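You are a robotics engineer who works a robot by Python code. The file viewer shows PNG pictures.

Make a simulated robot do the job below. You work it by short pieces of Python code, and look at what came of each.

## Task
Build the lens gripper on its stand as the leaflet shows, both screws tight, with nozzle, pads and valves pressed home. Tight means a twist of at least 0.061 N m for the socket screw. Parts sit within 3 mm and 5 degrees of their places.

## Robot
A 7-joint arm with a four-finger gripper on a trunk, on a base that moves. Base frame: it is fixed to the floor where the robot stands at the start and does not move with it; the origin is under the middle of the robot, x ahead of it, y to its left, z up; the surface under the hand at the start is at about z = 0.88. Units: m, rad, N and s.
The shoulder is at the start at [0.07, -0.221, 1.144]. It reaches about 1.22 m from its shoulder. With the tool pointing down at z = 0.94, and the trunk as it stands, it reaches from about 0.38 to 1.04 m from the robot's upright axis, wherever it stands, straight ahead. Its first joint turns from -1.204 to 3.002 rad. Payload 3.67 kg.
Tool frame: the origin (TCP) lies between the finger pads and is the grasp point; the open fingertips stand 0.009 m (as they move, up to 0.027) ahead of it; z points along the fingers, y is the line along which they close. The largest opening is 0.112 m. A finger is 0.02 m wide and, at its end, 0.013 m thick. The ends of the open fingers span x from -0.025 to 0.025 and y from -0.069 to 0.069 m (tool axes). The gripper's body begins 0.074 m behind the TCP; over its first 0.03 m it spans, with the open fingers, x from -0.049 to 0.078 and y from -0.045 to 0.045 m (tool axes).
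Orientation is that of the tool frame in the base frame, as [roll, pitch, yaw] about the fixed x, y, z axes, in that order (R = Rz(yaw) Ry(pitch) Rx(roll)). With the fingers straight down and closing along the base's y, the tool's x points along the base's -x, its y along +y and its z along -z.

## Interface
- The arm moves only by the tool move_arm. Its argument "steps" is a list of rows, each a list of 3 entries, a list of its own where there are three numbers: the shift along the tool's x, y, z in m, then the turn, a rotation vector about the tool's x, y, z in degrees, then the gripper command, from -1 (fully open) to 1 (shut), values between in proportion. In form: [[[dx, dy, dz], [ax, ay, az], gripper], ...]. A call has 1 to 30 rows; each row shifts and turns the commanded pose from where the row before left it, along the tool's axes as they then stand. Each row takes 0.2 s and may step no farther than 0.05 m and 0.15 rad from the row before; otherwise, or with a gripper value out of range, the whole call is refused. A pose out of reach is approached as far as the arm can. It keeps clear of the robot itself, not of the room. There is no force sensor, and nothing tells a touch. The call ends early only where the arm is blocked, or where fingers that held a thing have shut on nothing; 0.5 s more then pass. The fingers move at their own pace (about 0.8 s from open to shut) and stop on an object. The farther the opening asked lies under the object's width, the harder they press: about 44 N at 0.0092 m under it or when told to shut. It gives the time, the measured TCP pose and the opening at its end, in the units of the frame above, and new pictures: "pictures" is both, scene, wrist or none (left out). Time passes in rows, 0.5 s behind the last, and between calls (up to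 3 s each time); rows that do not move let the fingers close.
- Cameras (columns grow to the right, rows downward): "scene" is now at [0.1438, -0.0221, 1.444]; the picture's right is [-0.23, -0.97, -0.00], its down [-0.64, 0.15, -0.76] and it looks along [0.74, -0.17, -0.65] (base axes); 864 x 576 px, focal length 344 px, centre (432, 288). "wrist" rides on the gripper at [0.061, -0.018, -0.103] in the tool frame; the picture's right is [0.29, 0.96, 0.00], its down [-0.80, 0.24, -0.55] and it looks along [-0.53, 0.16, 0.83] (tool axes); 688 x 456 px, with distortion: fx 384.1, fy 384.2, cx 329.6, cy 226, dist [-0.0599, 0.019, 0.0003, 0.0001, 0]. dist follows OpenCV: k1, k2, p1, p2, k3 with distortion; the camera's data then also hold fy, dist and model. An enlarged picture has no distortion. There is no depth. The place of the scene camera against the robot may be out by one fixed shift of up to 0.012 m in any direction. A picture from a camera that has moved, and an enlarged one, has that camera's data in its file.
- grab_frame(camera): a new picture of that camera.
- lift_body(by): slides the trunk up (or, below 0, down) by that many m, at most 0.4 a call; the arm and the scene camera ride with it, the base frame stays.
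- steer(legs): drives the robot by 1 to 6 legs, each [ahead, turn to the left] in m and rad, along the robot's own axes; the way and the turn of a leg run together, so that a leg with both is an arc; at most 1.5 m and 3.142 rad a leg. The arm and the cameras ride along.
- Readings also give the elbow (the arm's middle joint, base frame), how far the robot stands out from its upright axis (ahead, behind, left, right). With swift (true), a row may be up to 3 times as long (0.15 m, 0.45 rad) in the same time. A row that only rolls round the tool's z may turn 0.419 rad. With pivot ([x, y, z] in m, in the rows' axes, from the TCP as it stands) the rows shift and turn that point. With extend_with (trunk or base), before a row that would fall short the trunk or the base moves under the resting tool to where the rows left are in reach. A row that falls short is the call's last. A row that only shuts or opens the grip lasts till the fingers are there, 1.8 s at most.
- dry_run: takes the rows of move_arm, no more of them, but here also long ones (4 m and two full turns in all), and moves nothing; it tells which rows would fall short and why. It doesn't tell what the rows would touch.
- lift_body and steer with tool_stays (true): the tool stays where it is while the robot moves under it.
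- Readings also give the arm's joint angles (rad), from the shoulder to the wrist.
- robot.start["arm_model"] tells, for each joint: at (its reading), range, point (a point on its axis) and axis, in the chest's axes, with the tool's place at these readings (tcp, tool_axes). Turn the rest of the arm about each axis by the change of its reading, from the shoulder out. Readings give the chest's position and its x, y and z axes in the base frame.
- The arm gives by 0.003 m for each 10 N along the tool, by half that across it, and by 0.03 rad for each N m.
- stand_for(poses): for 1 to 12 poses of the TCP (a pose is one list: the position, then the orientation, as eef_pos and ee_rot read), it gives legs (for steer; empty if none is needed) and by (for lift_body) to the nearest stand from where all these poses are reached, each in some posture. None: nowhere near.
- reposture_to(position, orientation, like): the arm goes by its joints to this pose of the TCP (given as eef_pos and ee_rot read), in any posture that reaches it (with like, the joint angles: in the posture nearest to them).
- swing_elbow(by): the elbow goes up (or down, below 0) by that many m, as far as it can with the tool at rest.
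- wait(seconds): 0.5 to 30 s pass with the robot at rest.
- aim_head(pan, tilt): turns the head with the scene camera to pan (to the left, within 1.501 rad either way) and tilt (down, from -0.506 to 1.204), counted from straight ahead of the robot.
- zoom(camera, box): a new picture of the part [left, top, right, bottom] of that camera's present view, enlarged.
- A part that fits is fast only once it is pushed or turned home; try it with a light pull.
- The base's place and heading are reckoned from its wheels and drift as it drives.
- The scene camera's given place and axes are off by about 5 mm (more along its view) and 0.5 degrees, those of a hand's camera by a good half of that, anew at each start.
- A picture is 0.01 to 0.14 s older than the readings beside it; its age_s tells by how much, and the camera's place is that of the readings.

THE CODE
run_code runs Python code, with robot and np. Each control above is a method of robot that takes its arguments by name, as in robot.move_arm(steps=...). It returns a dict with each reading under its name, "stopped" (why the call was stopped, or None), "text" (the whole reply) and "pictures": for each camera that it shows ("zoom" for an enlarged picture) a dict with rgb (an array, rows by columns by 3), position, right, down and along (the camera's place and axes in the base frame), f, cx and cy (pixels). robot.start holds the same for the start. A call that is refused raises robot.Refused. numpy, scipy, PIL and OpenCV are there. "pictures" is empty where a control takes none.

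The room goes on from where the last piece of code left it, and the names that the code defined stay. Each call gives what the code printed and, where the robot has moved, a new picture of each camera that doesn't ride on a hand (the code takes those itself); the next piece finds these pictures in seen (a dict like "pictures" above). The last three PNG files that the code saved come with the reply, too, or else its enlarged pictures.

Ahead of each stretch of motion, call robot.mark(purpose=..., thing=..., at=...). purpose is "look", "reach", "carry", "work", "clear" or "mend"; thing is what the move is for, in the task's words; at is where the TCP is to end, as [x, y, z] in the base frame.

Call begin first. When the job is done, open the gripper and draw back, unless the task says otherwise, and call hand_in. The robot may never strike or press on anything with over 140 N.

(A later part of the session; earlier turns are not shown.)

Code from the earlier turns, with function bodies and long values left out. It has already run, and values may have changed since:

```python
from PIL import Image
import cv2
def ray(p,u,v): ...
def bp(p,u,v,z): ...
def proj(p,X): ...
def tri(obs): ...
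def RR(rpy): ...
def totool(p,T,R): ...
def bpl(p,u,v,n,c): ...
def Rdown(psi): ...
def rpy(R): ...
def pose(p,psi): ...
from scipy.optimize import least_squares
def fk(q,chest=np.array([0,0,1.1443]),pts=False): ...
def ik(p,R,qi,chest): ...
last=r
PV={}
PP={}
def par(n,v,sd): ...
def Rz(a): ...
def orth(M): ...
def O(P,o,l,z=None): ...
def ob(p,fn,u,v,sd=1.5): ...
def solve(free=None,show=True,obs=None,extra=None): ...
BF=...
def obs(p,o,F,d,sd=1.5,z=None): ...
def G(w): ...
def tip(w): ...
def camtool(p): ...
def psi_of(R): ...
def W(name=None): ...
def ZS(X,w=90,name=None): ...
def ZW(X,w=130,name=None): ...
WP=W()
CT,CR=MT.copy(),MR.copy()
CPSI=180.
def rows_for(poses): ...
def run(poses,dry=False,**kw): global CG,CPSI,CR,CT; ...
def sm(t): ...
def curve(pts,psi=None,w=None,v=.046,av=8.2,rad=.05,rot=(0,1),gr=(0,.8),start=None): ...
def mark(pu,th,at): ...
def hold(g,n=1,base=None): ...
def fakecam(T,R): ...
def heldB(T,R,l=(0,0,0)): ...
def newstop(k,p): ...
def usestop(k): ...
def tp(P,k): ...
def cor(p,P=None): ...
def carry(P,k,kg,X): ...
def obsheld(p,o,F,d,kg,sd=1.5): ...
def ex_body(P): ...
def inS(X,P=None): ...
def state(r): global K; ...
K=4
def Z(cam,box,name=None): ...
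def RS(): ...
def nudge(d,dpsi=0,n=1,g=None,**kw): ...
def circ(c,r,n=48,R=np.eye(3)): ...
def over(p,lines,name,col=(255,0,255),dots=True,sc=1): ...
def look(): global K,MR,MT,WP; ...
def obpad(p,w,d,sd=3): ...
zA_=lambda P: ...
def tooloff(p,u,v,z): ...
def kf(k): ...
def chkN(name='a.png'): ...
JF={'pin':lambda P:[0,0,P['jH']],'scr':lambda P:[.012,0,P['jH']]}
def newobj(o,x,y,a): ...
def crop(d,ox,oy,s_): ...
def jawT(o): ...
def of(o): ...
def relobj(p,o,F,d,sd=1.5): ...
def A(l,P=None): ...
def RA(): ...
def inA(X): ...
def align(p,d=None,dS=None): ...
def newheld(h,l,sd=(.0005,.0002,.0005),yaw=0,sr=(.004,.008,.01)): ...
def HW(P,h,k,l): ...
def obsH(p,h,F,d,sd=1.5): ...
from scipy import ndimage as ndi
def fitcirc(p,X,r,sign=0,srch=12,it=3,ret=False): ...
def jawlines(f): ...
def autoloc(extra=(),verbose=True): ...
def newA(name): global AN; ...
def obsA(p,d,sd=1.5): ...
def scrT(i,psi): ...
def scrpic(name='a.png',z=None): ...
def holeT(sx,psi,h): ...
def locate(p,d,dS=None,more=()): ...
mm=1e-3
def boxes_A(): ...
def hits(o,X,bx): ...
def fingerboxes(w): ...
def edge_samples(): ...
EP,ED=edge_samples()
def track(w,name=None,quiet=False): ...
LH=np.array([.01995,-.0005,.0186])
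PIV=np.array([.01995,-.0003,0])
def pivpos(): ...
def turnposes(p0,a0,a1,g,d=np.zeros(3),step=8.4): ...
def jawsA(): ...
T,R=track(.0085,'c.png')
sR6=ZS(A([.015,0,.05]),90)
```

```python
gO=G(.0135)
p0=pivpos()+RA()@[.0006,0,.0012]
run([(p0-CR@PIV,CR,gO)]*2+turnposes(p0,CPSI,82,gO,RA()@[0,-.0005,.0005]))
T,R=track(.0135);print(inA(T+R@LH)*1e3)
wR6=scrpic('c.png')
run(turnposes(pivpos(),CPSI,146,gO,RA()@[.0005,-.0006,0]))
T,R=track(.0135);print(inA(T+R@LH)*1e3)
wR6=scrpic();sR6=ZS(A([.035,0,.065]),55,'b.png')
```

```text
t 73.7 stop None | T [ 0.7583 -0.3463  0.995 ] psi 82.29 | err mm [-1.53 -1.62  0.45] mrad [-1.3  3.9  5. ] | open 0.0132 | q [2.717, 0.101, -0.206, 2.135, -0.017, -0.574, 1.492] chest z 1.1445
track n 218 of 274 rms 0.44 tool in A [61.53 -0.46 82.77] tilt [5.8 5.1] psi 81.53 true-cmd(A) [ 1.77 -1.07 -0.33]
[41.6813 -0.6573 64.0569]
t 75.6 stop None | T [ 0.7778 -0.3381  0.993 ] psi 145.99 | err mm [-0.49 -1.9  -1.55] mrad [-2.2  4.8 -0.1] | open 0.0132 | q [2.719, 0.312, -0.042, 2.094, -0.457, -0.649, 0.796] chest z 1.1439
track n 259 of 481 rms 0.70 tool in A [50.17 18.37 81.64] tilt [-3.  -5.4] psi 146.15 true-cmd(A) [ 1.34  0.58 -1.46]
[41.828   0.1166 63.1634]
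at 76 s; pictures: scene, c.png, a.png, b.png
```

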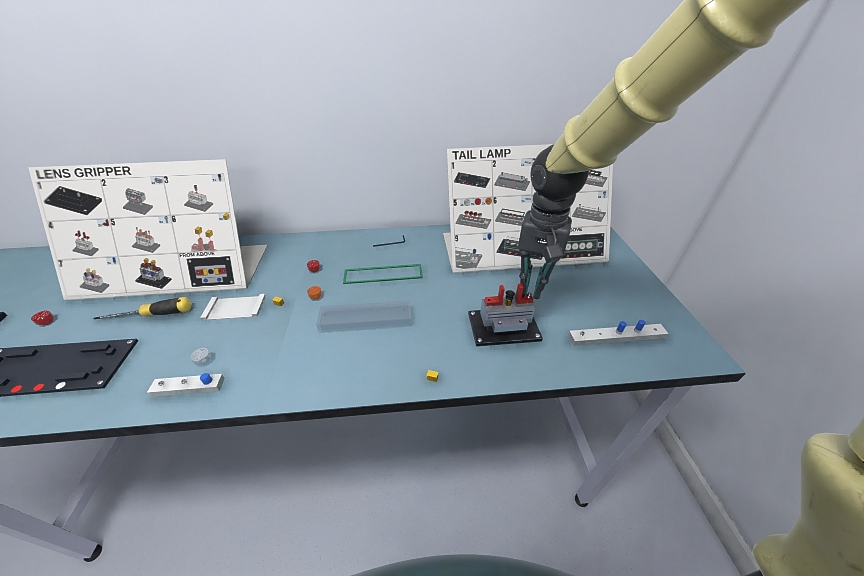

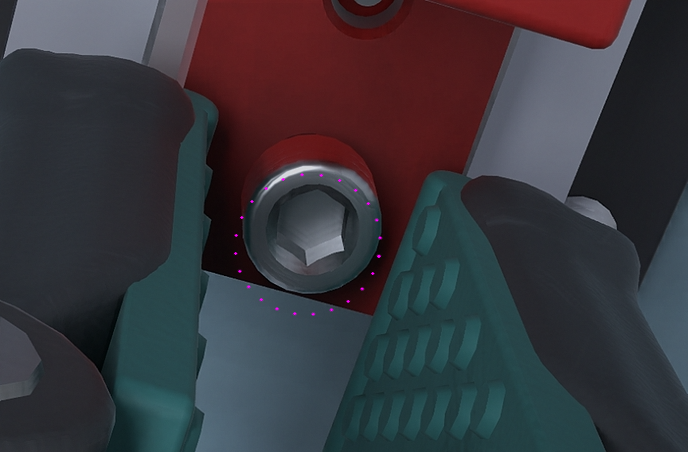

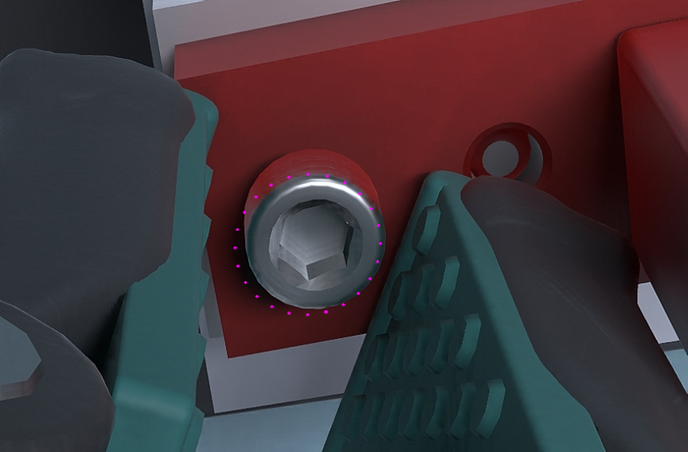

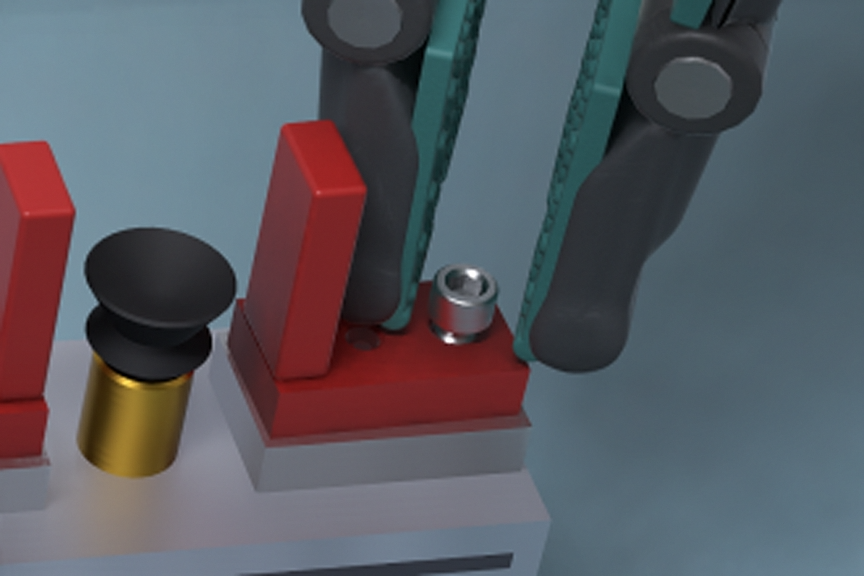

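```python
import inspect
def track(w,name=None,quiet=False):
    usestop(K);names=kf(K);T,R=tp(PV,K);q=cor(WP);o=q['position']
    Xw=A([0,0,0])+EP@RA().T;Dw=ED@RA().T;B_,Oc=boxes_A();Bs=B_+np.array([1,-1])[None,:,None]*.00015
    vis=~hits(inA(o),EP,np.r_[Bs,Oc])&~hits(R.T@(o-T),(Xw-T)@R,fingerboxes(w))
    uv=proj(q,Xw);vis&=(uv[:,0]>6)&(uv[:,0]<682)&(uv[:,1]>4)&(uv[:,1]<350)&((Xw-o)@q['along']>.05)
    Xw,Dw,uv=Xw[vis],Dw[vis],uv[vis];lo=np.maximum(uv.min(0)-14,0);hi=np.minimum(uv.max(0)+14,[688,456])
    p=Z('wrist',[*lo,*hi]);im=ndi.gaussian_filter(p['rgb'].astype(float),(.9,.9,0));H,Wd=im.shape[:2]
    def smp(Q): return np.stack([ndi.map_coordinates(im[...,c],[Q[...,1],Q[...,0]],order=1,mode='nearest') for c in range(3)],-1)
    sd=np.array([.001,.001,.001,.004,.004,.008]);x=np.array([PV[n] for n in names])/sd
    def pj(x,X=Xw): P=dict(PV);P.update(zip(names,x*sd));return proj(cor(p,P),X)
    u0=pj(x);t=pj(x,Xw+Dw*1e-4)-u0;N=np.stack([t[:,1],-t[:,0]],1);N/=np.linalg.norm(N,axis=1)[:,None]
    def gr(Q): return np.linalg.norm(smp(Q+N*.8)-smp(Q-N*.8),axis=-1)
    ix=[0,1,2,5];J=np.stack([pj(x+np.eye(6)[i])-u0 for i in ix],-1);g=np.arange(-2.7,2.8,.3)
    cand=np.array([(a,b,c,d) for a in g for b in g for c in(-1.4,-.7,0,.7,1.4) for d in(-1.6,-.8,0,.8,1.6)])
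    sc=np.sqrt(np.minimum(gr(u0+np.einsum('nij,cj->cni',J,cand)),40)).sum(1);x[ix]+=cand[sc.argmax()]
    for rng in(3,3,2,2,1.5):
        u=pj(x);off=np.arange(-rng,rng+.01,.125);Gd=gr(u+off[:,None,None]*N);i=Gd.argmax(0);ok=(Gd.max(0)>9)&(i>0)&(i<len(off)-1)&(u[:,0]>3)&(u[:,0]<Wd-4)&(u[:,1]>3)&(u[:,1]<H-4)
        tg=u+off[i][:,None]*N;wt=np.ones(ok.sum())
        for _ in range(3):
            f=least_squares(lambda x:np.r_[((pj(x)-tg)*N).sum(1)[ok]*wt,x],x);x=f.x;e=((pj(x)-tg)*N).sum(1)[ok];wt=1/np.sqrt(1+(e/.6)**2)
    PV.update(zip(names,x*sd));PP.update({n:(PV[n],PP[n][1]) for n in names})
    T,R=tp(PV,K)
    if not quiet: print('  track n',ok.sum(),'of',len(ok),'rms %.2f'%np.sqrt((e**2).mean()),'tool in A',np.round(inA(T)*1e3,2),'tilt',np.round((RA().T@R[:,2])[:2]*1e3,1),'psi %.2f'%psi_of(R),'true-cmd(A)',np.round(RA().T@(T-CT)*1e3,2))
    if name: over(p,[np.repeat(Xw[ok],2,0)],name)
    return T,R
T,R=track(.0135);print(inA(T+R@LH)*1e3)
def montage(L,name,cols=4):
    L=list(L)
    while len(L)%cols: L.append(np.zeros_like(L[0]))
    Image.fromarray(np.vstack([np.hstack(L[i:i+cols]) for i in range(0,len(L),cols)])).save(name)
def headcrop():
    p=Z('wrist',[300,90,420,170]);a=p['rgb'][130:340,200:410].astype(float);return (255*(a/255)**.7).astype(np.uint8)
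def sidecrop(sx):
    p=ZS(A([sx*.041,0,.058]),40);u,v=np.round(proj(cor(p),A([sx*.041,0,.058]))[0]).astype(int);return p['rgb'][v-105:v+105,u-105:u+105]
def pathposes(tab,a0,a1,g,dz=0,dx=0,step=8.55):
    n=int(np.ceil(abs(a1-a0)/step));ks=sorted(tab);out=[]
    for a in (np.linspace(a0,a1,n+1)[1:] if n else [a0]):
        l=np.array([np.interp(a,ks,[tab[k][i] for k in ks]) for i in range(3)])+[dx,0,dz]
        out.append((A(l*mm)-Rdown(a)@PIV,Rdown(a),g))
    return out
TABR={146:(39.8,-.35,82.4),82:(39.3,.7,81.6),18:(39.3,1.0,81.2)}
HC=[];SCp=[]
def stroke(tab,a0,a1,dz,sx):
    run(pathposes(tab,a0,a0,1.,dz)*2+pathposes(tab,a0,a1,1.,dz))
    T,R=track(.0085);print('  head',inA(T+R@LH)*1e3);HC.append(headcrop())
def back(tab,a0,a1,dz,sx):
    run(pathposes(tab,a1,a1,gO,dz+1,.5*sx)*2+pathposes(tab,a1,a0,gO,dz+1,.5*sx))
    T,R=track(.0135);print('  head',inA(T+R@LH)*1e3);HC.append(headcrop());SCp.append(sidecrop(sx))
HC.append(headcrop());SCp.append(sidecrop(1))
for i in range(3):
    stroke(TABR,146,18,0,1);back(TABR,146,18,0,1)
montage(HC,'a.png');montage(SCp,'b.png')
```

```text
track n 416 of 478 rms 0.29 tool in A [50.48 17.89 82.07] tilt [ 0.5 -0.9] psi 145.31 true-cmd(A) [ 1.66  0.1  -1.03]
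[41.9391 -0.1553 63.4864]
t 79.7 stop None | T [ 0.7448 -0.3335  0.9933] psi 17.88 | err mm [ 0.75 -2.51  0.58] mrad [ 3.9  6.1 -2.2] | open 0.008 | q [2.674, -0.131, -0.337, 2.173, 0.471, -0.618, 2.185] chest z 1.1451
  track n 269 of 296 rms 0.32 tool in A [ 49.78 -17.96  81.65] tilt [-1.8  4.5] psi 17.19 true-cmd(A) [ 1.5  -1.14  0.45]
  head [40.8356 -0.0181 63.149 ]
t 83.8 stop None | T [ 0.7771 -0.3379  0.994 ] psi 145.93 | err mm [-1.12 -1.7  -0.87] mrad [-1.3  4.9 -1.2] | open 0.0138 | q [2.719, 0.312, -0.044, 2.096, -0.456, -0.649, 0.794] chest z 1.1453
  track n 434 of 488 rms 0.27 tool in A [50.19 16.64 83.2 ] tilt [ 0.8 -2.2] psi 145.62 true-cmd(A) [ 1.38 -1.05 -0.2 ]
  head [41.7516 -1.474  64.6306]
t 87.6 stop None | T [ 0.7445 -0.3336  0.9943] psi 18.15 | err mm [ 0.39 -2.68  1.57] mrad [-1.   0.6  2.6] | open 0.0085 | q [2.679, -0.124, -0.328, 2.178, 0.457, -0.602, 2.192] chest z 1.1458
  track n 277 of 327 rms 0.30 tool in A [ 49.64 -17.36  82.5 ] tilt [1.9 4.1] psi 17.82 true-cmd(A) [ 1.37 -0.54  1.3 ]
  head [40.5756  0.4765 63.954 ]
t 91.4 stop None | T [ 0.777  -0.3376  0.9937] psi 146.09 | err mm [-1.19 -1.42 -1.25] mrad [5.5 4.1 1.6] | open 0.0135 | q [2.721, 0.321, -0.042, 2.096, -0.459, -0.651, 0.794] chest z 1.1452
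  track n 442 of 487 rms 0.28 tool in A [51.16 16.76 82.58] tilt [-6.1 -2.3] psi 145.53 true-cmd(A) [ 2.34 -0.93 -0.82]
  head [42.5614 -1.3457 64.0709]
t 95.1 stop None | T [ 0.7424 -0.3346  0.9931] psi 18.11 | err mm [-1.71 -3.61  0.45] mrad [-0.8  0.3  1.9] | open 0.0079 | q [2.679, -0.122, -0.33, 2.18, 0.459, -0.6, 2.19] chest z 1.1445
  track n 263 of 318 rms 0.32 tool in A [ 49.76 -17.57  81.56] tilt [-0.5  1.3] psi 17.53 true-cmd(A) [ 1.48 -0.75  0.36]
  head [40.7374  0.2615 62.9841]
t 99.1 stop None | T [ 0.7767 -0.3364  0.9955] psi 145.97 | err mm [-1.51 -0.16  0.56] mrad [-3.3  0.1 -0.5] | open 0.0129 | q [2.719, 0.321, -0.037, 2.098, -0.478, -0.649, 0.817] chest z 1.1444
  track n 440 of 490 rms 0.30 tool in A [49.39 17.35 83.14] tilt [3.6 1.4] psi 145.47 true-cmd(A) [ 0.57 -0.35 -0.26]
  head [40.9532 -0.6824 64.4884]
at 99 s; pictures: scene, a.png, b.png
```

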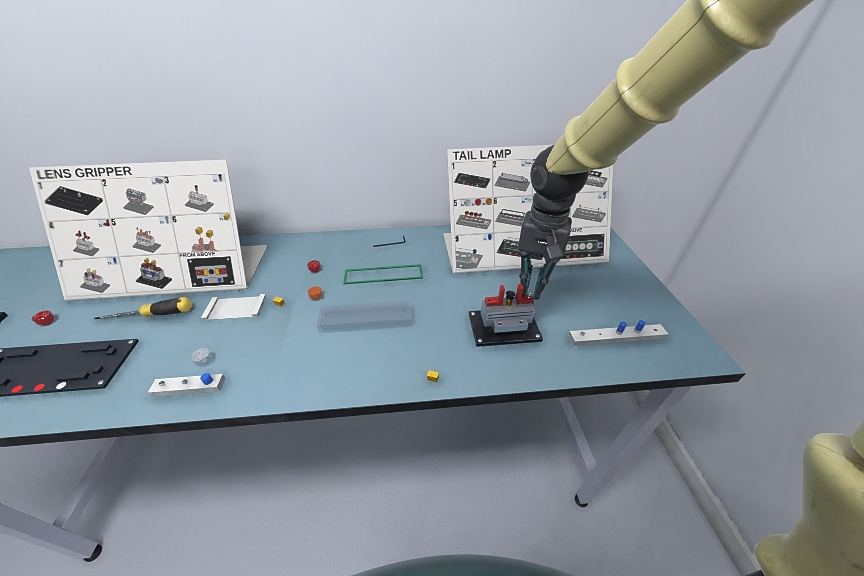

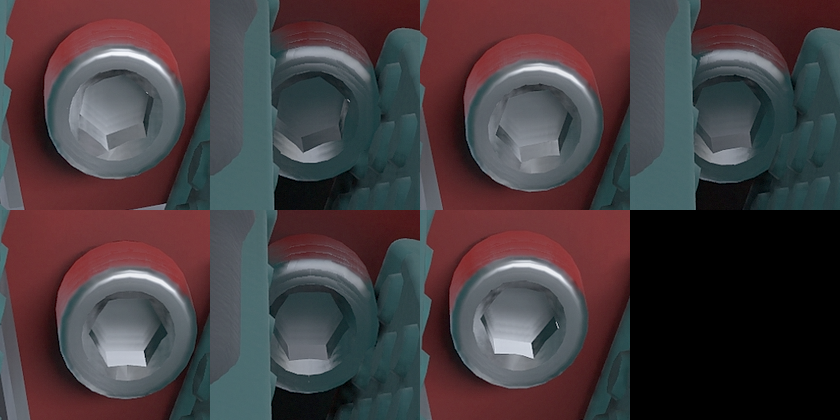

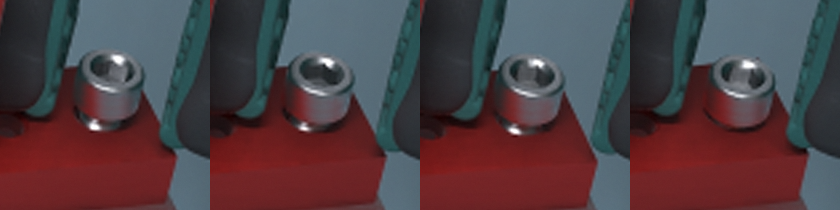

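```python
def scenealign(p):
    q=cor(p);o=q['position'];Xw=A([0,0,0])+EP@RA().T;Dw=ED@RA().T;B_,Oc=boxes_A();Bs=B_+np.array([1,-1])[None,:,None]*.00015
    T,R=tp(PV,K);vis=~hits(inA(o),EP,np.r_[Bs,Oc])&~hits(R.T@(o-T),(Xw-T)@R,fingerboxes(last['opening']))
    u=proj(q,Xw);vis&=(u[:,0]>15)&(u[:,0]<849)&(u[:,1]>15)&(u[:,1]<561)
    u=u[vis];t=proj(q,Xw[vis]+Dw[vis]*1e-4)-u;N=np.stack([t[:,1],-t[:,0]],1);N/=np.linalg.norm(N,axis=1)[:,None]
    im=ndi.gaussian_filter(p['rgb'].astype(float),(1.2,1.2,0))
    def smp(Q): return np.stack([ndi.map_coordinates(im[...,c],[Q[...,1],Q[...,0]],order=1,mode='nearest') for c in range(3)],-1)
    sh=np.stack(np.meshgrid(*[np.arange(-8,8.1,.25)]*2),-1).reshape(-1,2);Q=u+sh[:,None]
    m=sh[np.minimum(np.linalg.norm(smp(Q+N)-smp(Q-N),axis=-1),60).sum(1).argmax()];p['cx']+=m[0];p['cy']+=m[1];return m
def headpos(sx,z0,name=None):
    w=Z('wrist',[300,90,420,170]);sp=ZS(A([sx*.03,0,.05]),70);m=scenealign(sp);X=A([sx*.041,0,z0*mm])
    c1,k1,i1=fitcirc(w,X,.0029,0,srch=15);c2,k2,i2=fitcirc(sp,X,.0029,0,srch=4.5)
    Xh,e=tri([(cor(w),*c1),(cor(sp),*c2)]);o,d=ray(cor(sp),*c2);o,d=inA(o),RA().T@d;t=((np.array([sx*.041,0])-o[:2])@d[:2])/(d[:2]@d[:2])
    print('  head top',np.round(inA(Xh)*1e3,2),'on axis z %.2f'%((o+t*d)[2]*1e3),np.round([k1,i1,k2,i2,e[0]*1e3],2),m)
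    if name: over(sp,[circ(A([sx*.041,0,.061]),.00425),circ(A([sx*.041,0,.056]),.00425)],name)
    return inA(Xh)[2]*1e3
headpos(1,62.5)
TABR[146]=(39.6,0.1,82.2)
HC=HC[-1:];SCp=SCp[-1:]
for i in range(3):
    stroke(TABR,146,18,0,1);back(TABR,146,18,0,1);headpos(1,62.2-.28*i,'c.png')
montage(HC,'a.png');montage(SCp,'b.png')
```

```text
head top [40.21 -1.17 64.45] on axis z 63.27 [0.99 0.48 0.95 0.73 0.03] [1.5  0.25]
t 102.9 stop None | T [ 0.7428 -0.3332  0.993 ] psi 17.82 | err mm [-1.27 -2.21  0.3 ] mrad [-2.3 -1.8 -3.1] | open 0.0079 | q [2.677, -0.129, -0.333, 2.182, 0.473, -0.6, 2.183] chest z 1.1448
  track n 279 of 329 rms 0.31 tool in A [ 49.56 -17.69  81.97] tilt [2.6 3.5] psi 17.11 true-cmd(A) [ 1.28 -0.87  0.77]
  head [40.7236  0.2471 63.4122]
t 106.7 stop None | T [ 0.7773 -0.3368  0.9944] psi 146.12 | err mm [-1.41 -0.68 -0.3 ] mrad [-5.6  1.8  2.1] | open 0.0138 | q [2.719, 0.318, -0.038, 2.096, -0.471, -0.648, 0.808] chest z 1.1434
  track n 433 of 488 rms 0.31 tool in A [50.49 17.56 82.4 ] tilt [3.4 0.7] psi 145.40 true-cmd(A) [ 1.88 -0.59 -0.8 ]
  head [42.0276 -0.4731 63.7625]
  head top [40.2  -1.17 64.18] on axis z 63.01 [0.99 0.51 0.95 0.77 0.05] [0.75 0.5 ]
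t 110.5 stop None | T [ 0.7435 -0.3336  0.9937] psi 17.70 | err mm [-0.61 -2.64  0.99] mrad [-2.7 -2.2 -5.3] | open 0.0086 | q [2.677, -0.127, -0.332, 2.182, 0.464, -0.599, 2.19] chest z 1.1447
  track n 272 of 327 rms 0.29 tool in A [ 49.7  -17.89  81.16] tilt [3.2 2.8] psi 17.38 true-cmd(A) [ 1.42 -1.08 -0.04]
  head [40.7942 -0.0127 62.5788]
t 114.2 stop None | T [ 0.7782 -0.3367  0.9952] psi 145.97 | err mm [-0.5  -0.65  0.46] mrad [-1.9  1.2 -0.5] | open 0.0131 | q [2.719, 0.316, -0.042, 2.096, -0.461, -0.646, 0.798] chest z 1.1446
  track n 435 of 479 rms 0.31 tool in A [49.79 17.45 83.  ] tilt [1.3 0.7] psi 145.74 true-cmd(A) [ 1.18 -0.69 -0.2 ]
  head [41.4024 -0.6281 64.3787]
  head top [40.42 -1.26 63.72] on axis z 62.62 [1.01 0.41 0.95 0.77 0.22] [1.25 0.5 ]
t 118.2 stop None | T [ 0.7436 -0.3335  0.9943] psi 17.79 | err mm [-0.49 -2.59  1.55] mrad [ 1.5 -1.8 -3.7] | open 0.0081 | q [2.683, -0.127, -0.33, 2.182, 0.463, -0.604, 2.194] chest z 1.1428
  track n 275 of 324 rms 0.32 tool in A [ 49.82 -17.72  82.27] tilt [-0.2  1.4] psi 17.62 true-cmd(A) [ 1.54 -0.9   1.07]
  head [40.7776  0.099  63.698 ]
t 122.1 stop None | T [ 0.778  -0.3371  0.995 ] psi 145.85 | err mm [-0.67 -0.99  0.3 ] mrad [ 0.8  1.5 -2.5] | open 0.014 | q [2.721, 0.318, -0.038, 2.096, -0.463, -0.649, 0.801] chest z 1.1428
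  track n 431 of 480 rms 0.29 tool in A [49.97 18.17 82.87] tilt [-1.3  1. ] psi 145.91 true-cmd(A) [ 1.36  0.03 -0.33]
  head [41.584   0.0697 64.2583]
  head top [40.5  -1.31 63.32] on axis z 62.18 [1.   0.43 0.95 0.66 0.14] [-0.25  1.5 ]
at 122 s; pictures: scene, c.png, a.png, b.png
```

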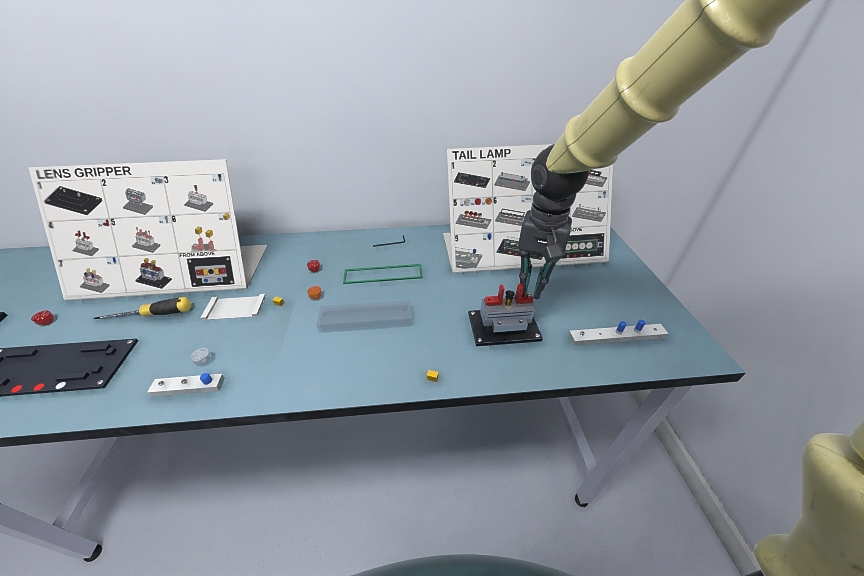

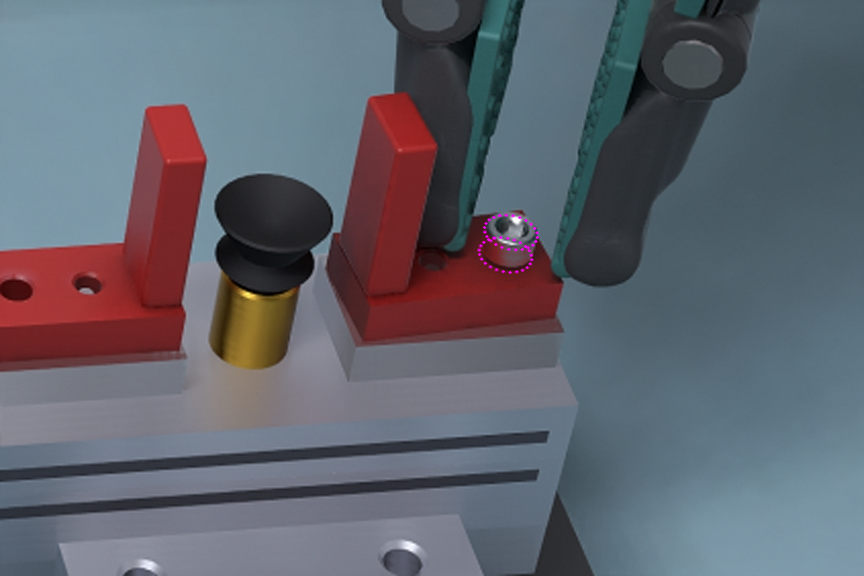

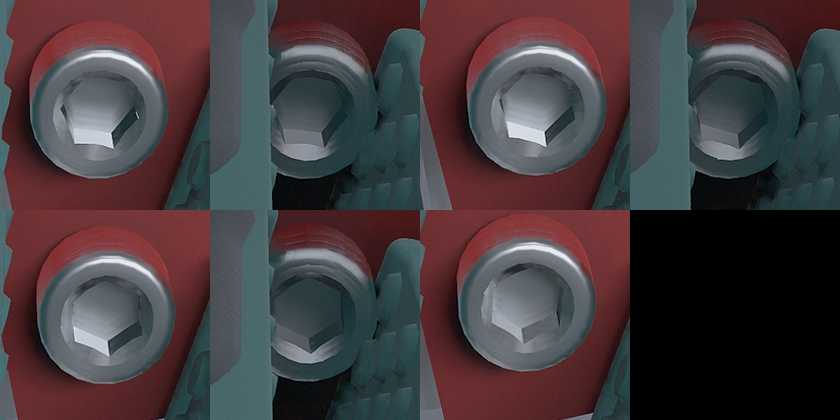

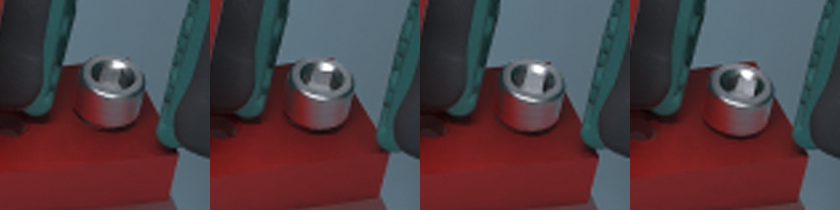

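```python
def hexfit(sx,z=61.5,name=None):
    p=Z('wrist',[300,90,420,170]);q=cor(p);g=ndi.gaussian_filter(np.log(p['rgb'].astype(float)+12),(.8,.8,0))
    X=A([sx*.041,0,z*mm]);c0=proj(q,X)[0];Jm=np.stack([proj(q,X+RA()@e)[0]-c0 for e in([mm,0,0],[0,mm,0])],1)
    def smp(Q): return np.stack([ndi.map_coordinates(g[...,c],[Q[...,1],Q[...,0]],order=1,mode='nearest') for c in range(3)],-1)
    def score(a,sh,af):
        an=np.radians(a)+np.arange(6)*np.pi/3;n=np.stack([np.cos(an),np.sin(an)],1);t=n@[[0,1],[-1,0]]
        P=(n[:,None]*af/2+t[:,None]*np.linspace(-1,1,9)[None,:,None]).reshape(-1,2)@Jm.T;N=np.repeat(n,9,0)@Jm.T;N/=np.linalg.norm(N,axis=1)[:,None]
        Q=c0+sh[:,None]+P;return np.sqrt(np.linalg.norm(smp(Q+N)-smp(Q-N),axis=-1)).sum(1)
    sh=np.stack(np.meshgrid(*[np.arange(-18,18.1,1.5)]*2),-1).reshape(-1,2)
    r=[(s_.max(),a,af,sh[s_.argmax()]) for a in np.arange(0,60,3) for af in(4.1,4.25,4.4) for s_ in[score(a,sh,af)]];b=max(r,key=lambda x:x[0])
    sh=b[3]+np.stack(np.meshgrid(*[np.arange(-1.5,1.6,.5)]*2),-1).reshape(-1,2)
    r=[(s_.max(),a,af,sh[s_.argmax()]) for a in b[1]+np.arange(-4,4.1,.5) for af in b[2]+np.array([-.08,0,.08]) for s_ in[score(a,sh,af)]];b=max(r,key=lambda x:x[0])
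    print('  hex angle %.1f (mod 60) af %.2f score %.1f'%(b[1]%60,b[2],b[0]),b[3]);return b[1]%60
def jawfit(sx,w,name=None):
    T,R=tp(PV,K);P=[];D=[]
    for lo,hi in(((-14,-9,0),(19,9,8)),):
        c=[(lo[0],lo[1]),(hi[0],lo[1]),(hi[0],hi[1]),(lo[0],hi[1])]
        for j in range(4):
            for z in(lo[2],hi[2]):
                a,b=np.array([*c[j],z],float),np.array([*c[(j+1)%4],z],float);L=np.linalg.norm(b-a)
                for t in np.arange(.5,L,.5): P.append((a+(b-a)*t/L)*mm);D.append((b-a)/L)
    P=np.array(P);D=np.array(D);a0=0 if sx>0 else np.pi
    def loc(x,P): return P@Rz(a0+np.radians(x[2])).T+[sx*.029+x[0]*mm,x[1]*mm,.048]
    o=cor(WP)['position'];L0=loc([0,0,0],P);B_,Oc=boxes_A()
    own=np.array([((15.2,-8.8,48),(47.8,8.8,55.8)),((-47.8,-8.8,48),(-15.2,8.8,55.8))])*mm
    vis=~hits(inA(o),L0,np.r_[own,Oc[2:]])&~hits(R.T@(o-T),(A([0,0,0])+L0@RA().T-T)@R,fingerboxes(w));P,D=P[vis],D[vis]
    p=ZW(A([sx*.031,0,.054]),230);q=cor(p);im=ndi.gaussian_filter(p['rgb'].astype(float),(.9,.9,0))
    def smp(Q): return np.stack([ndi.map_coordinates(im[...,c],[Q[...,1],Q[...,0]],order=1,mode='nearest') for c in range(3)],-1)
    pj=lambda x,P=P:proj(q,A([0,0,0])+loc(x,P)@RA().T)
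    u0=pj([0,0,0]);t=pj([0,0,0],P+D*1e-4)-u0;N=np.stack([t[:,1],-t[:,0]],1);N/=np.linalg.norm(N,axis=1)[:,None]
    J=np.stack([pj(np.eye(3)[i])-u0 for i in range(3)],-1);g=np.arange(-1,1.01,.1)
    cand=np.array([(a,b,c) for a in g for b in g for c in np.arange(-7,7.1,.25)]);Q=u0+np.einsum('nij,cj->cni',J,cand)
    x=cand[np.minimum(np.linalg.norm(smp(Q+N)-smp(Q-N),axis=-1),60).sum(1).argmax()];print('  jaw dx dy yaw',np.round(x,2),len(P))
    if name: over(p,[np.repeat(A([0,0,0])+loc(x,P)@RA().T,2,0)],name,col=(0,255,0))
    return x
hexfit(1,61.8);jawfit(1,.014,'c.png')
HC=HC[-1:];SCp=SCp[-1:]
stroke(TABR,146,18,0,1);hexfit(1,61.5);jawfit(1,.0085,'b.png')
montage(HC,'a.png')
```

```text
hex angle 47.0 (mod 60) af 4.10 score 30.0 [ 0.5 -1.5]
  jaw dx dy yaw [-0.3  -0.    4.25] 136
t 126.1 stop None | T [ 0.7427 -0.3318  0.9934] psi 18.01 | err mm [-1.36 -0.82  0.69] mrad [-0.7 -0.7  0.2] | open 0.0078 | q [2.677, -0.131, -0.333, 2.178, 0.468, -0.606, 2.185] chest z 1.1438
  track n 280 of 331 rms 0.33 tool in A [ 49.64 -17.39  82.31] tilt [1.8 2.4] psi 17.77 true-cmd(A) [ 1.36 -0.57  1.11]
  head [40.586   0.4251 63.7366]
  hex angle 29.0 (mod 60) af 4.10 score 36.9 [-0.5 -1.5]
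  jaw dx dy yaw [-0.9  -0.2   4.25] 123
at 126 s; pictures: scene, c.png, b.png, a.png
```

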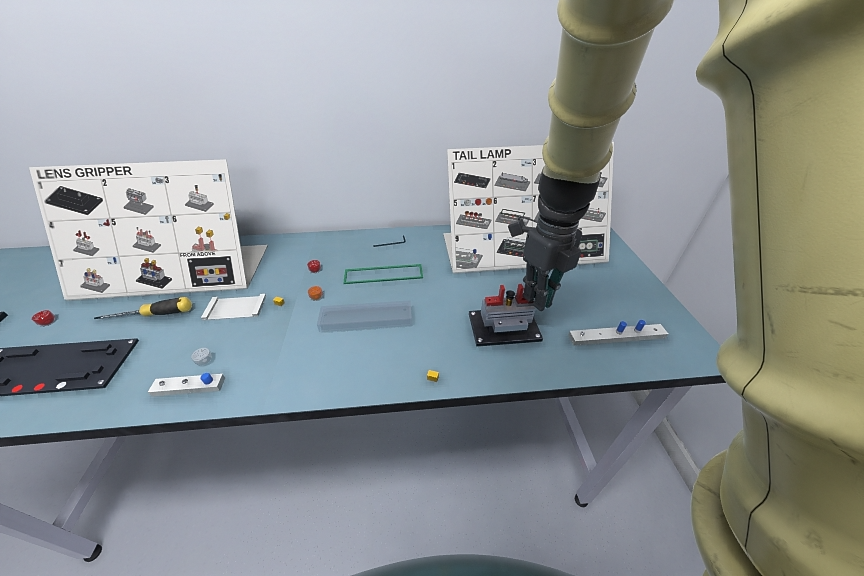

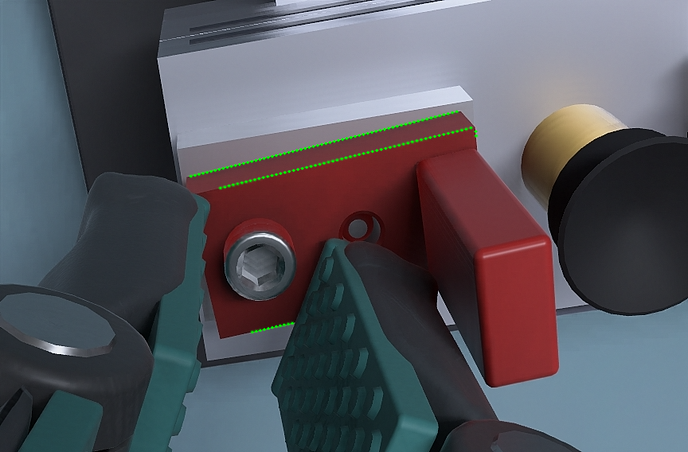

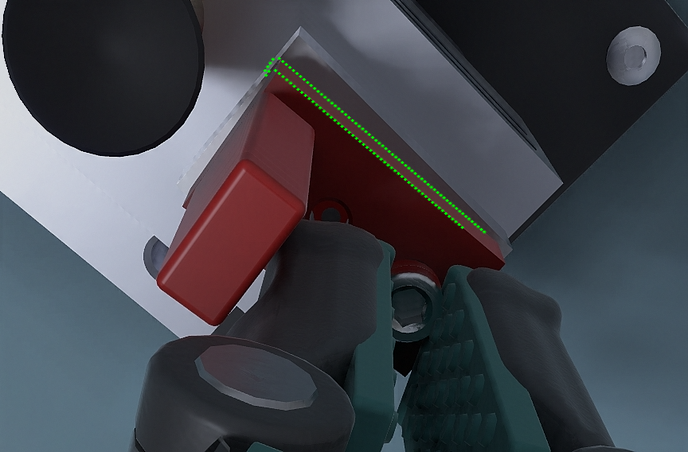

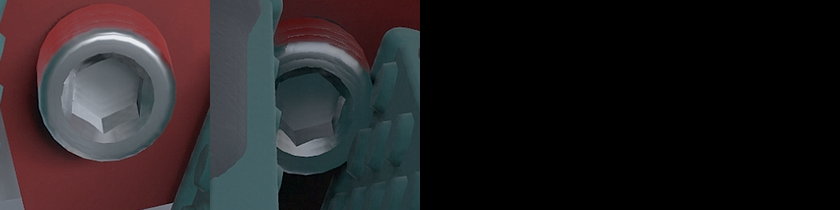

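```python
def jawfit(sx,w,name=None,cam='w',p=None):
    p=p or (ZW(A([sx*.028,0,.06]),280) if cam=='w' else ZS(A([sx*.03,0,.058]),60))
    if cam=='s': scenealign(p)
    q=cor(p);im=p['rgb'].astype(float);red=np.clip(((im[...,0]+2)/(im[...,1]+2)-1.35)/.5,0,1);H,Wd=red.shape;T,R=tp(PV,p['k'])
    def poly(X,img,v=1): cv2.fillConvexPoly(img,cv2.convexHull(np.round(proj(q,X)*16).astype(np.int32)),v,cv2.LINE_8,4)
    def corners(lo,hi): return np.array([(a,b,c) for a in(lo[0],hi[0]) for b in(lo[1],hi[1]) for c in(lo[2],hi[2])],float)
    ex=np.zeros((H,Wd),np.uint8)
    if np.linalg.norm(T-A([0,0,.06]))<.15:
        for lo,hi in fingerboxes(w)[[0,1,3,4]]: poly(T+corners(lo,hi)@R.T,ex)
    poly(np.r_[circ(A([sx*.041,0,.056]),.005),circ(A([sx*.041,0,.064]),.005)],ex)
    a0=0 if sx>0 else np.pi;parts=[corners((-14,-9,0),(19,9,8))*mm,corners((-13.9,-6.9,8),(-7.1,6.9,39.9))*mm];Wt=(red-.5)*(ex==0)
    def mask(x):
        m=np.zeros((H,Wd),np.uint8)
        for P in parts: poly(A([0,0,0])+(P@Rz(a0+np.radians(x[2])).T+[sx*.029+x[0]*mm,x[1]*mm,.048])@RA().T,m)
        return m
    x=np.zeros(3)
    for st in(.4,.2,.1,.05):
        c=[x+np.array([a,b,d*4])*st for a in range(-2,3) for b in range(-2,3) for d in range(-2,3)];x=max(c,key=lambda x:Wt[mask(x)>0].sum())
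    print('  jaw',cam,'dx dy yaw',np.round(x,2))
    if name:
        o=p['rgb'].copy();cv2.drawContours(o,cv2.findContours(mask(x),cv2.RETR_LIST,cv2.CHAIN_APPROX_NONE)[0],-1,(0,255,0),1);Image.fromarray(o).save(name)
    return x
jawfit(1,.0085,'a.png');jawfit(1,.0085,'b.png','s');jawfit(-1,.0085,'c.png','s');
```

```text
jaw w dx dy yaw [ 1.5  -0.25  4.4 ]
  jaw s dx dy yaw [-0.35 -1.3   1.2 ]
  jaw s dx dy yaw [ 0.  -0.6 -1.8]
at 126 s; pictures: a.png, b.png, c.png
```

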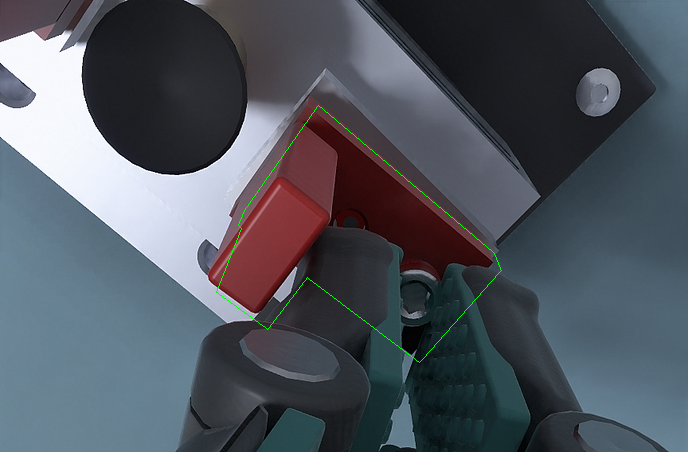

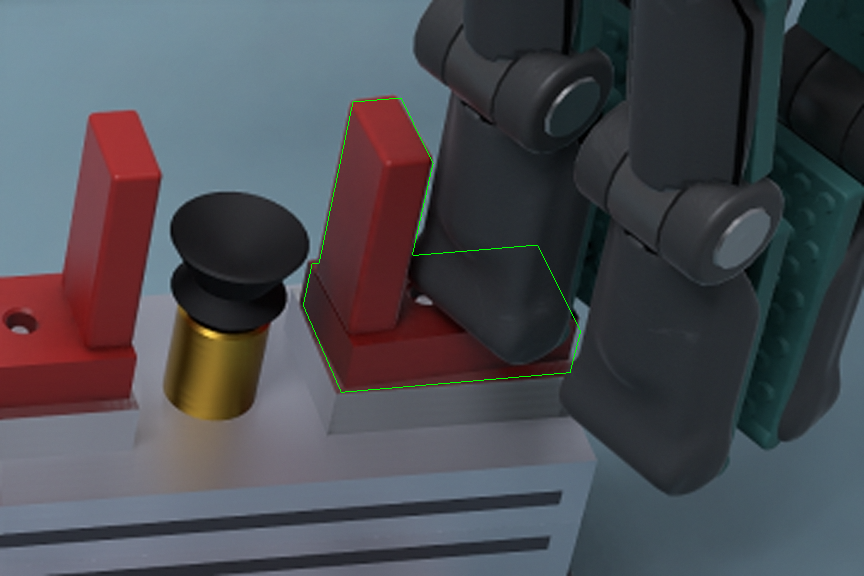

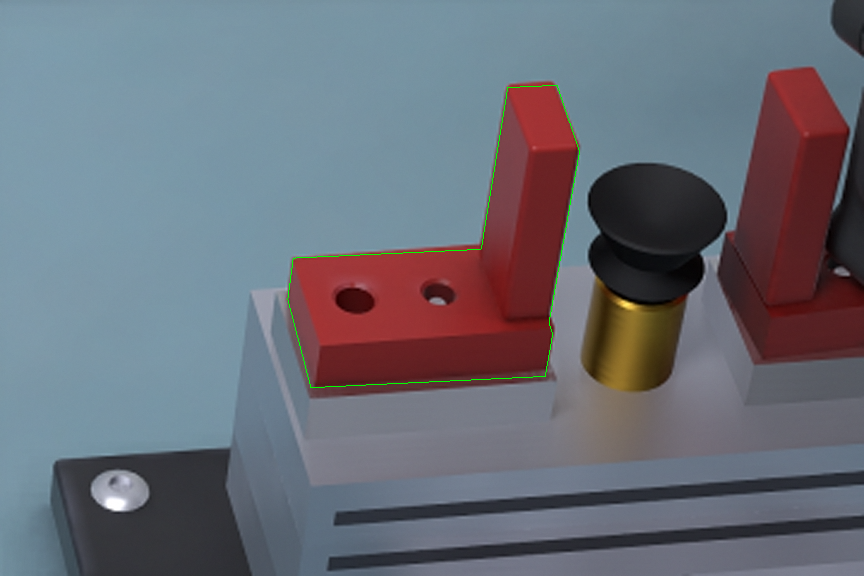

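```python
def bright(p,name,g=.55): Image.fromarray((255*(p['rgb']/255.)**g).astype(np.uint8)).save(name)
def topview(p,z,x0,x1,y0,y1,sc=16,grid=True,g=.6):
    xs=np.arange(x0,x1,1/sc);ys=np.arange(y1,y0,-1/sc);Gx,Gy=np.meshgrid(xs,ys)
    X=A([0,0,0])+np.stack([Gx.ravel(),Gy.ravel(),np.full(Gx.size,z)],1)*mm@RA().T;uv=proj(cor(p),X).astype(np.float32).reshape(*Gx.shape,2)
    o=cv2.remap(p['rgb'],uv[...,0],uv[...,1],cv2.INTER_CUBIC);o=(255*(o/255.)**g).astype(np.uint8)
    f=lambda x,y:(int((x-x0)*sc),int((y1-y)*sc))
    if grid:
        for sx in(1,-1):
            for x in np.arange(15,48.1,1.5):
                for y in(-9,9): cv2.circle(o,f(sx*x,y),1,(0,255,0),-1)
            for y in np.arange(-9,9.1,1.5):
                for x in(15,48): cv2.circle(o,f(sx*x,y),1,(0,255,0),-1)
    return o
p=ZW(A([.03,0.004,.056]),190);bright(p,'a.png');Image.fromarray(topview(p,56,8,55,-14,16)).save('b.png')
```

```text
at 126 s; pictures: a.png, b.png
```

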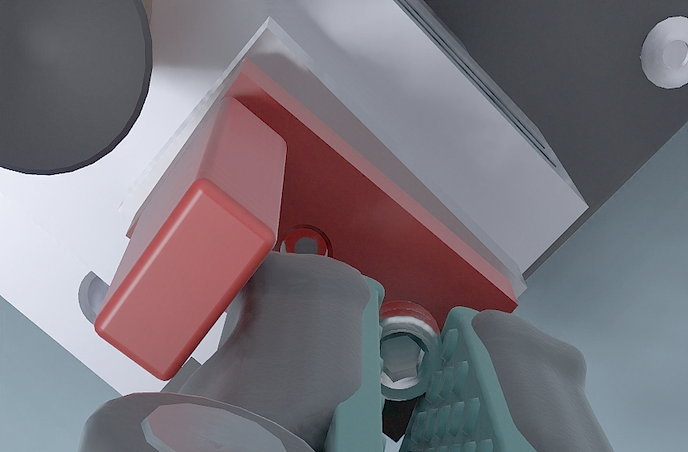

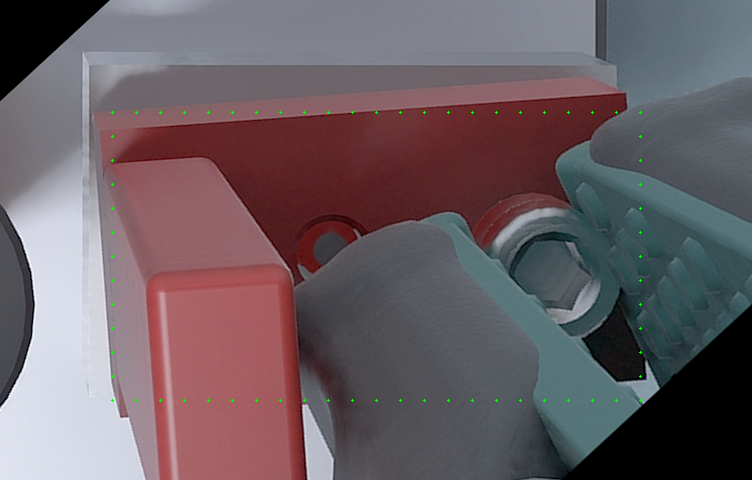

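```python
mark('mend','first red finger',A([.061,0,.078]))
run(pathposes(TABR,18,110,1.,0.3))
T,R=track(.0085);hexfit(1,61.5)
g=G(.028)
ps=[(CT+[0,0,.0015],CR,gO)]*2+pathposes(TABR,110,82.4,gO,1.5)
ps[-1]=(ps[-1][0],ps[-1][1],g);ps[-2]=(ps[-2][0],ps[-2][1],g)
c=ps[-1][0]+RA()@[-.007,0,0]
run(ps+[(c,ps[-1][1],g)]*2)
T,R=track(.028);hexfit(1,61.5)
p=ZW(A([.036,0.0,.056]),200);bright(p,'a.png');Image.fromarray(topview(p,56,8,55,-14,16)).save('b.png')
```

```text
t 128.6 stop None | T [ 0.769  -0.3445  0.9943] psi 110.02 | err mm [-0.49 -1.34  0.63] mrad [6.5 4.7 0.3] | open 0.007 | q [2.719, 0.201, -0.14, 2.11, -0.215, -0.6, 1.189] chest z 1.1442
  track n 184 of 218 rms 0.24 tool in A [58.17  9.44 82.49] tilt [-0. -5.] psi 109.65 true-cmd(A) [ 1.25 -0.6   0.33]
  hex angle 57.0 (mod 60) af 4.10 score 29.4 [-0.5  0.5]
t 130.3 stop None | T [ 0.7607 -0.3395  0.9941] psi 82.61 | err mm [-0.57 -2.12 -0.47] mrad [2.6 0.8 3.7] | open 0.0283 | q [2.716, 0.098, -0.195, 2.136, -0.009, -0.571, 1.489] chest z 1.1453
  track n 247 of 304 rms 0.39 tool in A [54.27  0.48 81.61] tilt [-0.7  5.5] psi 82.31 true-cmd(A) [ 2.02 -0.61 -1.49]
  hex angle 59.5 (mod 60) af 4.10 score 29.7 [ 1.  -3.5]
at 130 s; pictures: scene, a.png, b.png
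```

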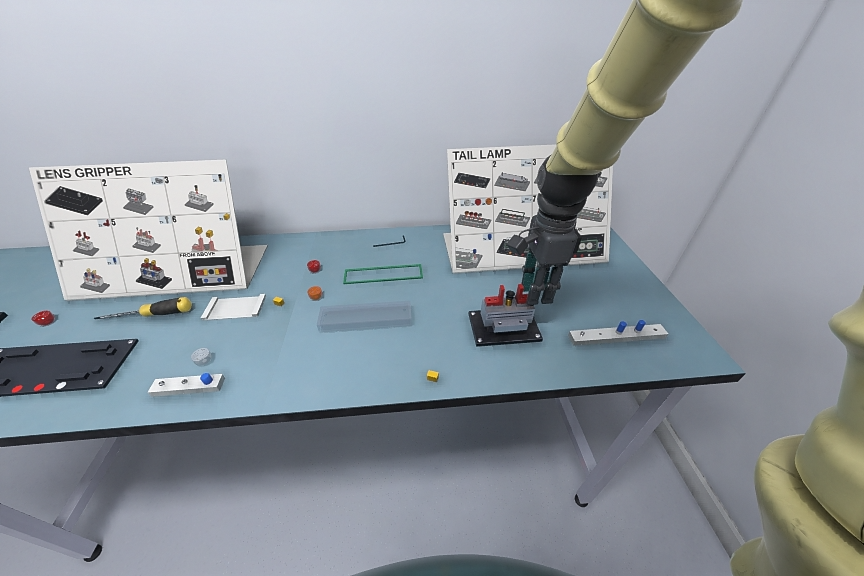

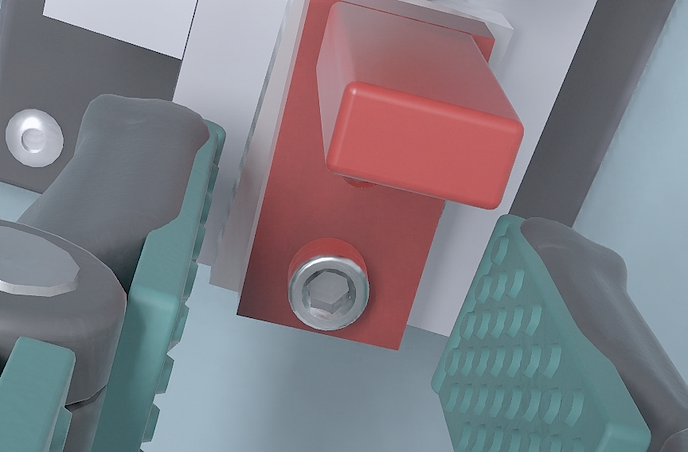

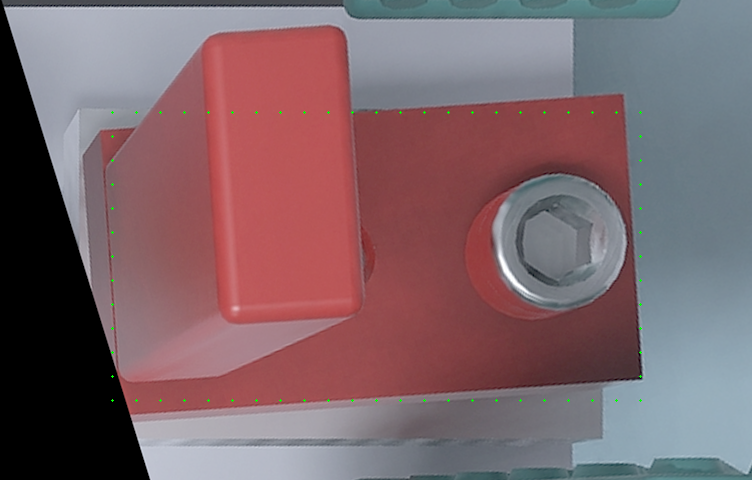

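```python
c=CT+RA()@[0,-.0004,-.005];Rq=Rdown(82.2)
run([(c,Rq,G(.026)),(c,Rq,G(.026)),(c,Rq,G(.013))])
T,R=track(.018)
p=ZW(A([.036,0.0,.056]),200);bright(p,'a.png');Image.fromarray(topview(p,56,8,55,-14,16)).save('b.png')
```

```text
t 131.6 stop None | T [ 0.7609 -0.3379  0.9891] psi 82.24 | err mm [-0.04 -0.65 -0.51] mrad [-0.4  3.3  0.7] | open 0.0178 | q [2.707, 0.094, -0.195, 2.136, -0.005, -0.565, 1.494] chest z 1.1454
  track n 169 of 182 rms 0.34 tool in A [53.85  0.85 77.51] tilt [ 0.5 -9.5] psi 81.86 true-cmd(A) [ 1.6   0.16 -0.6 ]
at 132 s; pictures: scene, a.png, b.png
```

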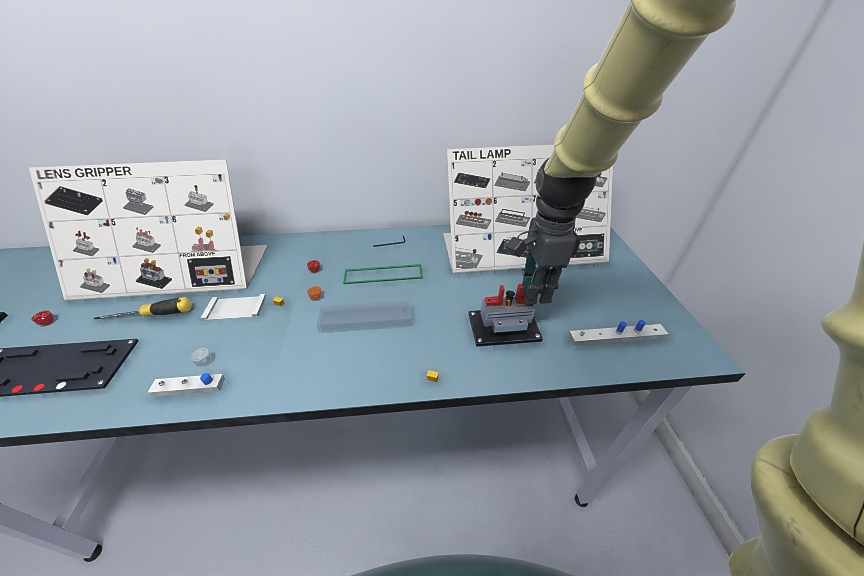

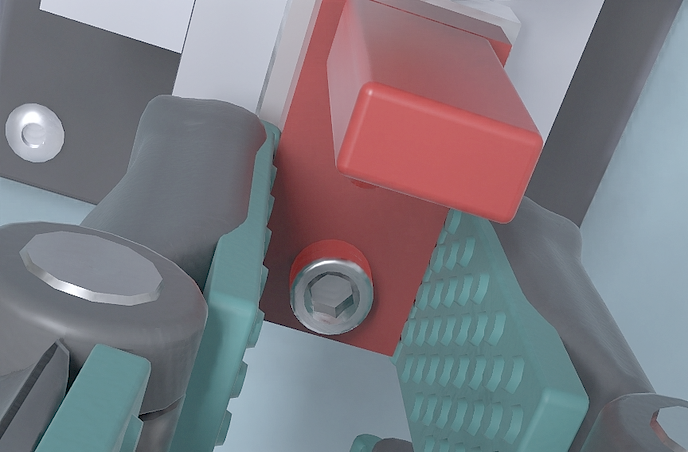

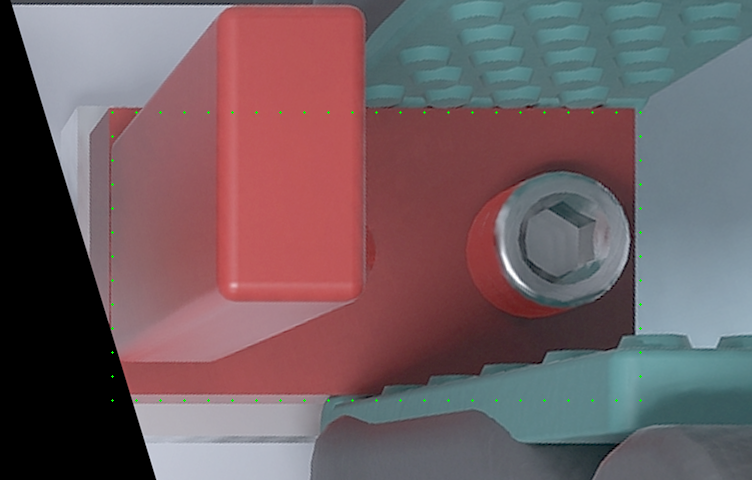

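```python
mark('work','first screw',holeT(1,18,0))
c=CT.copy();g=G(.026)
ps=[(c,CR,g),(c+[0,0,.006],CR,g)]+pathposes(TABR,82.2,82.2,G(.018),2.2,.5)+pathposes(TABR,82.2,132,gO,1.8,.3)
run(ps+pathposes(TABR,132,132,gO,1.3)*2)
T,R=track(.0135);print('  head',inA(T+R@LH)*1e3);hexfit(1,61.3)
p=ZW(A([.036,0.0,.056]),200);bright(p,'a.png');Image.fromarray(topview(p,56,8,55,-14,16)).save('b.png')
```

```text
t 134.5 stop None | T [ 0.7769 -0.342   0.9942] psi 131.88 | err mm [ 1.11 -2.73 -0.69] mrad [-1.2 -0.6 -2.1] | open 0.0136 | q [2.721, 0.272, -0.08, 2.1, -0.374, -0.623, 0.96] chest z 1.1456
  track n 227 of 253 rms 0.22 tool in A [55.06 16.45 82.74] tilt [-0.3  1.4] psi 131.64 true-cmd(A) [ 2.9   0.77 -0.63]
  head [42.4818  0.9762 64.1205]
  hex angle 59.0 (mod 60) af 4.10 score 36.1 [0.5 1.5]
at 135 s; pictures: scene, a.png, b.png
```

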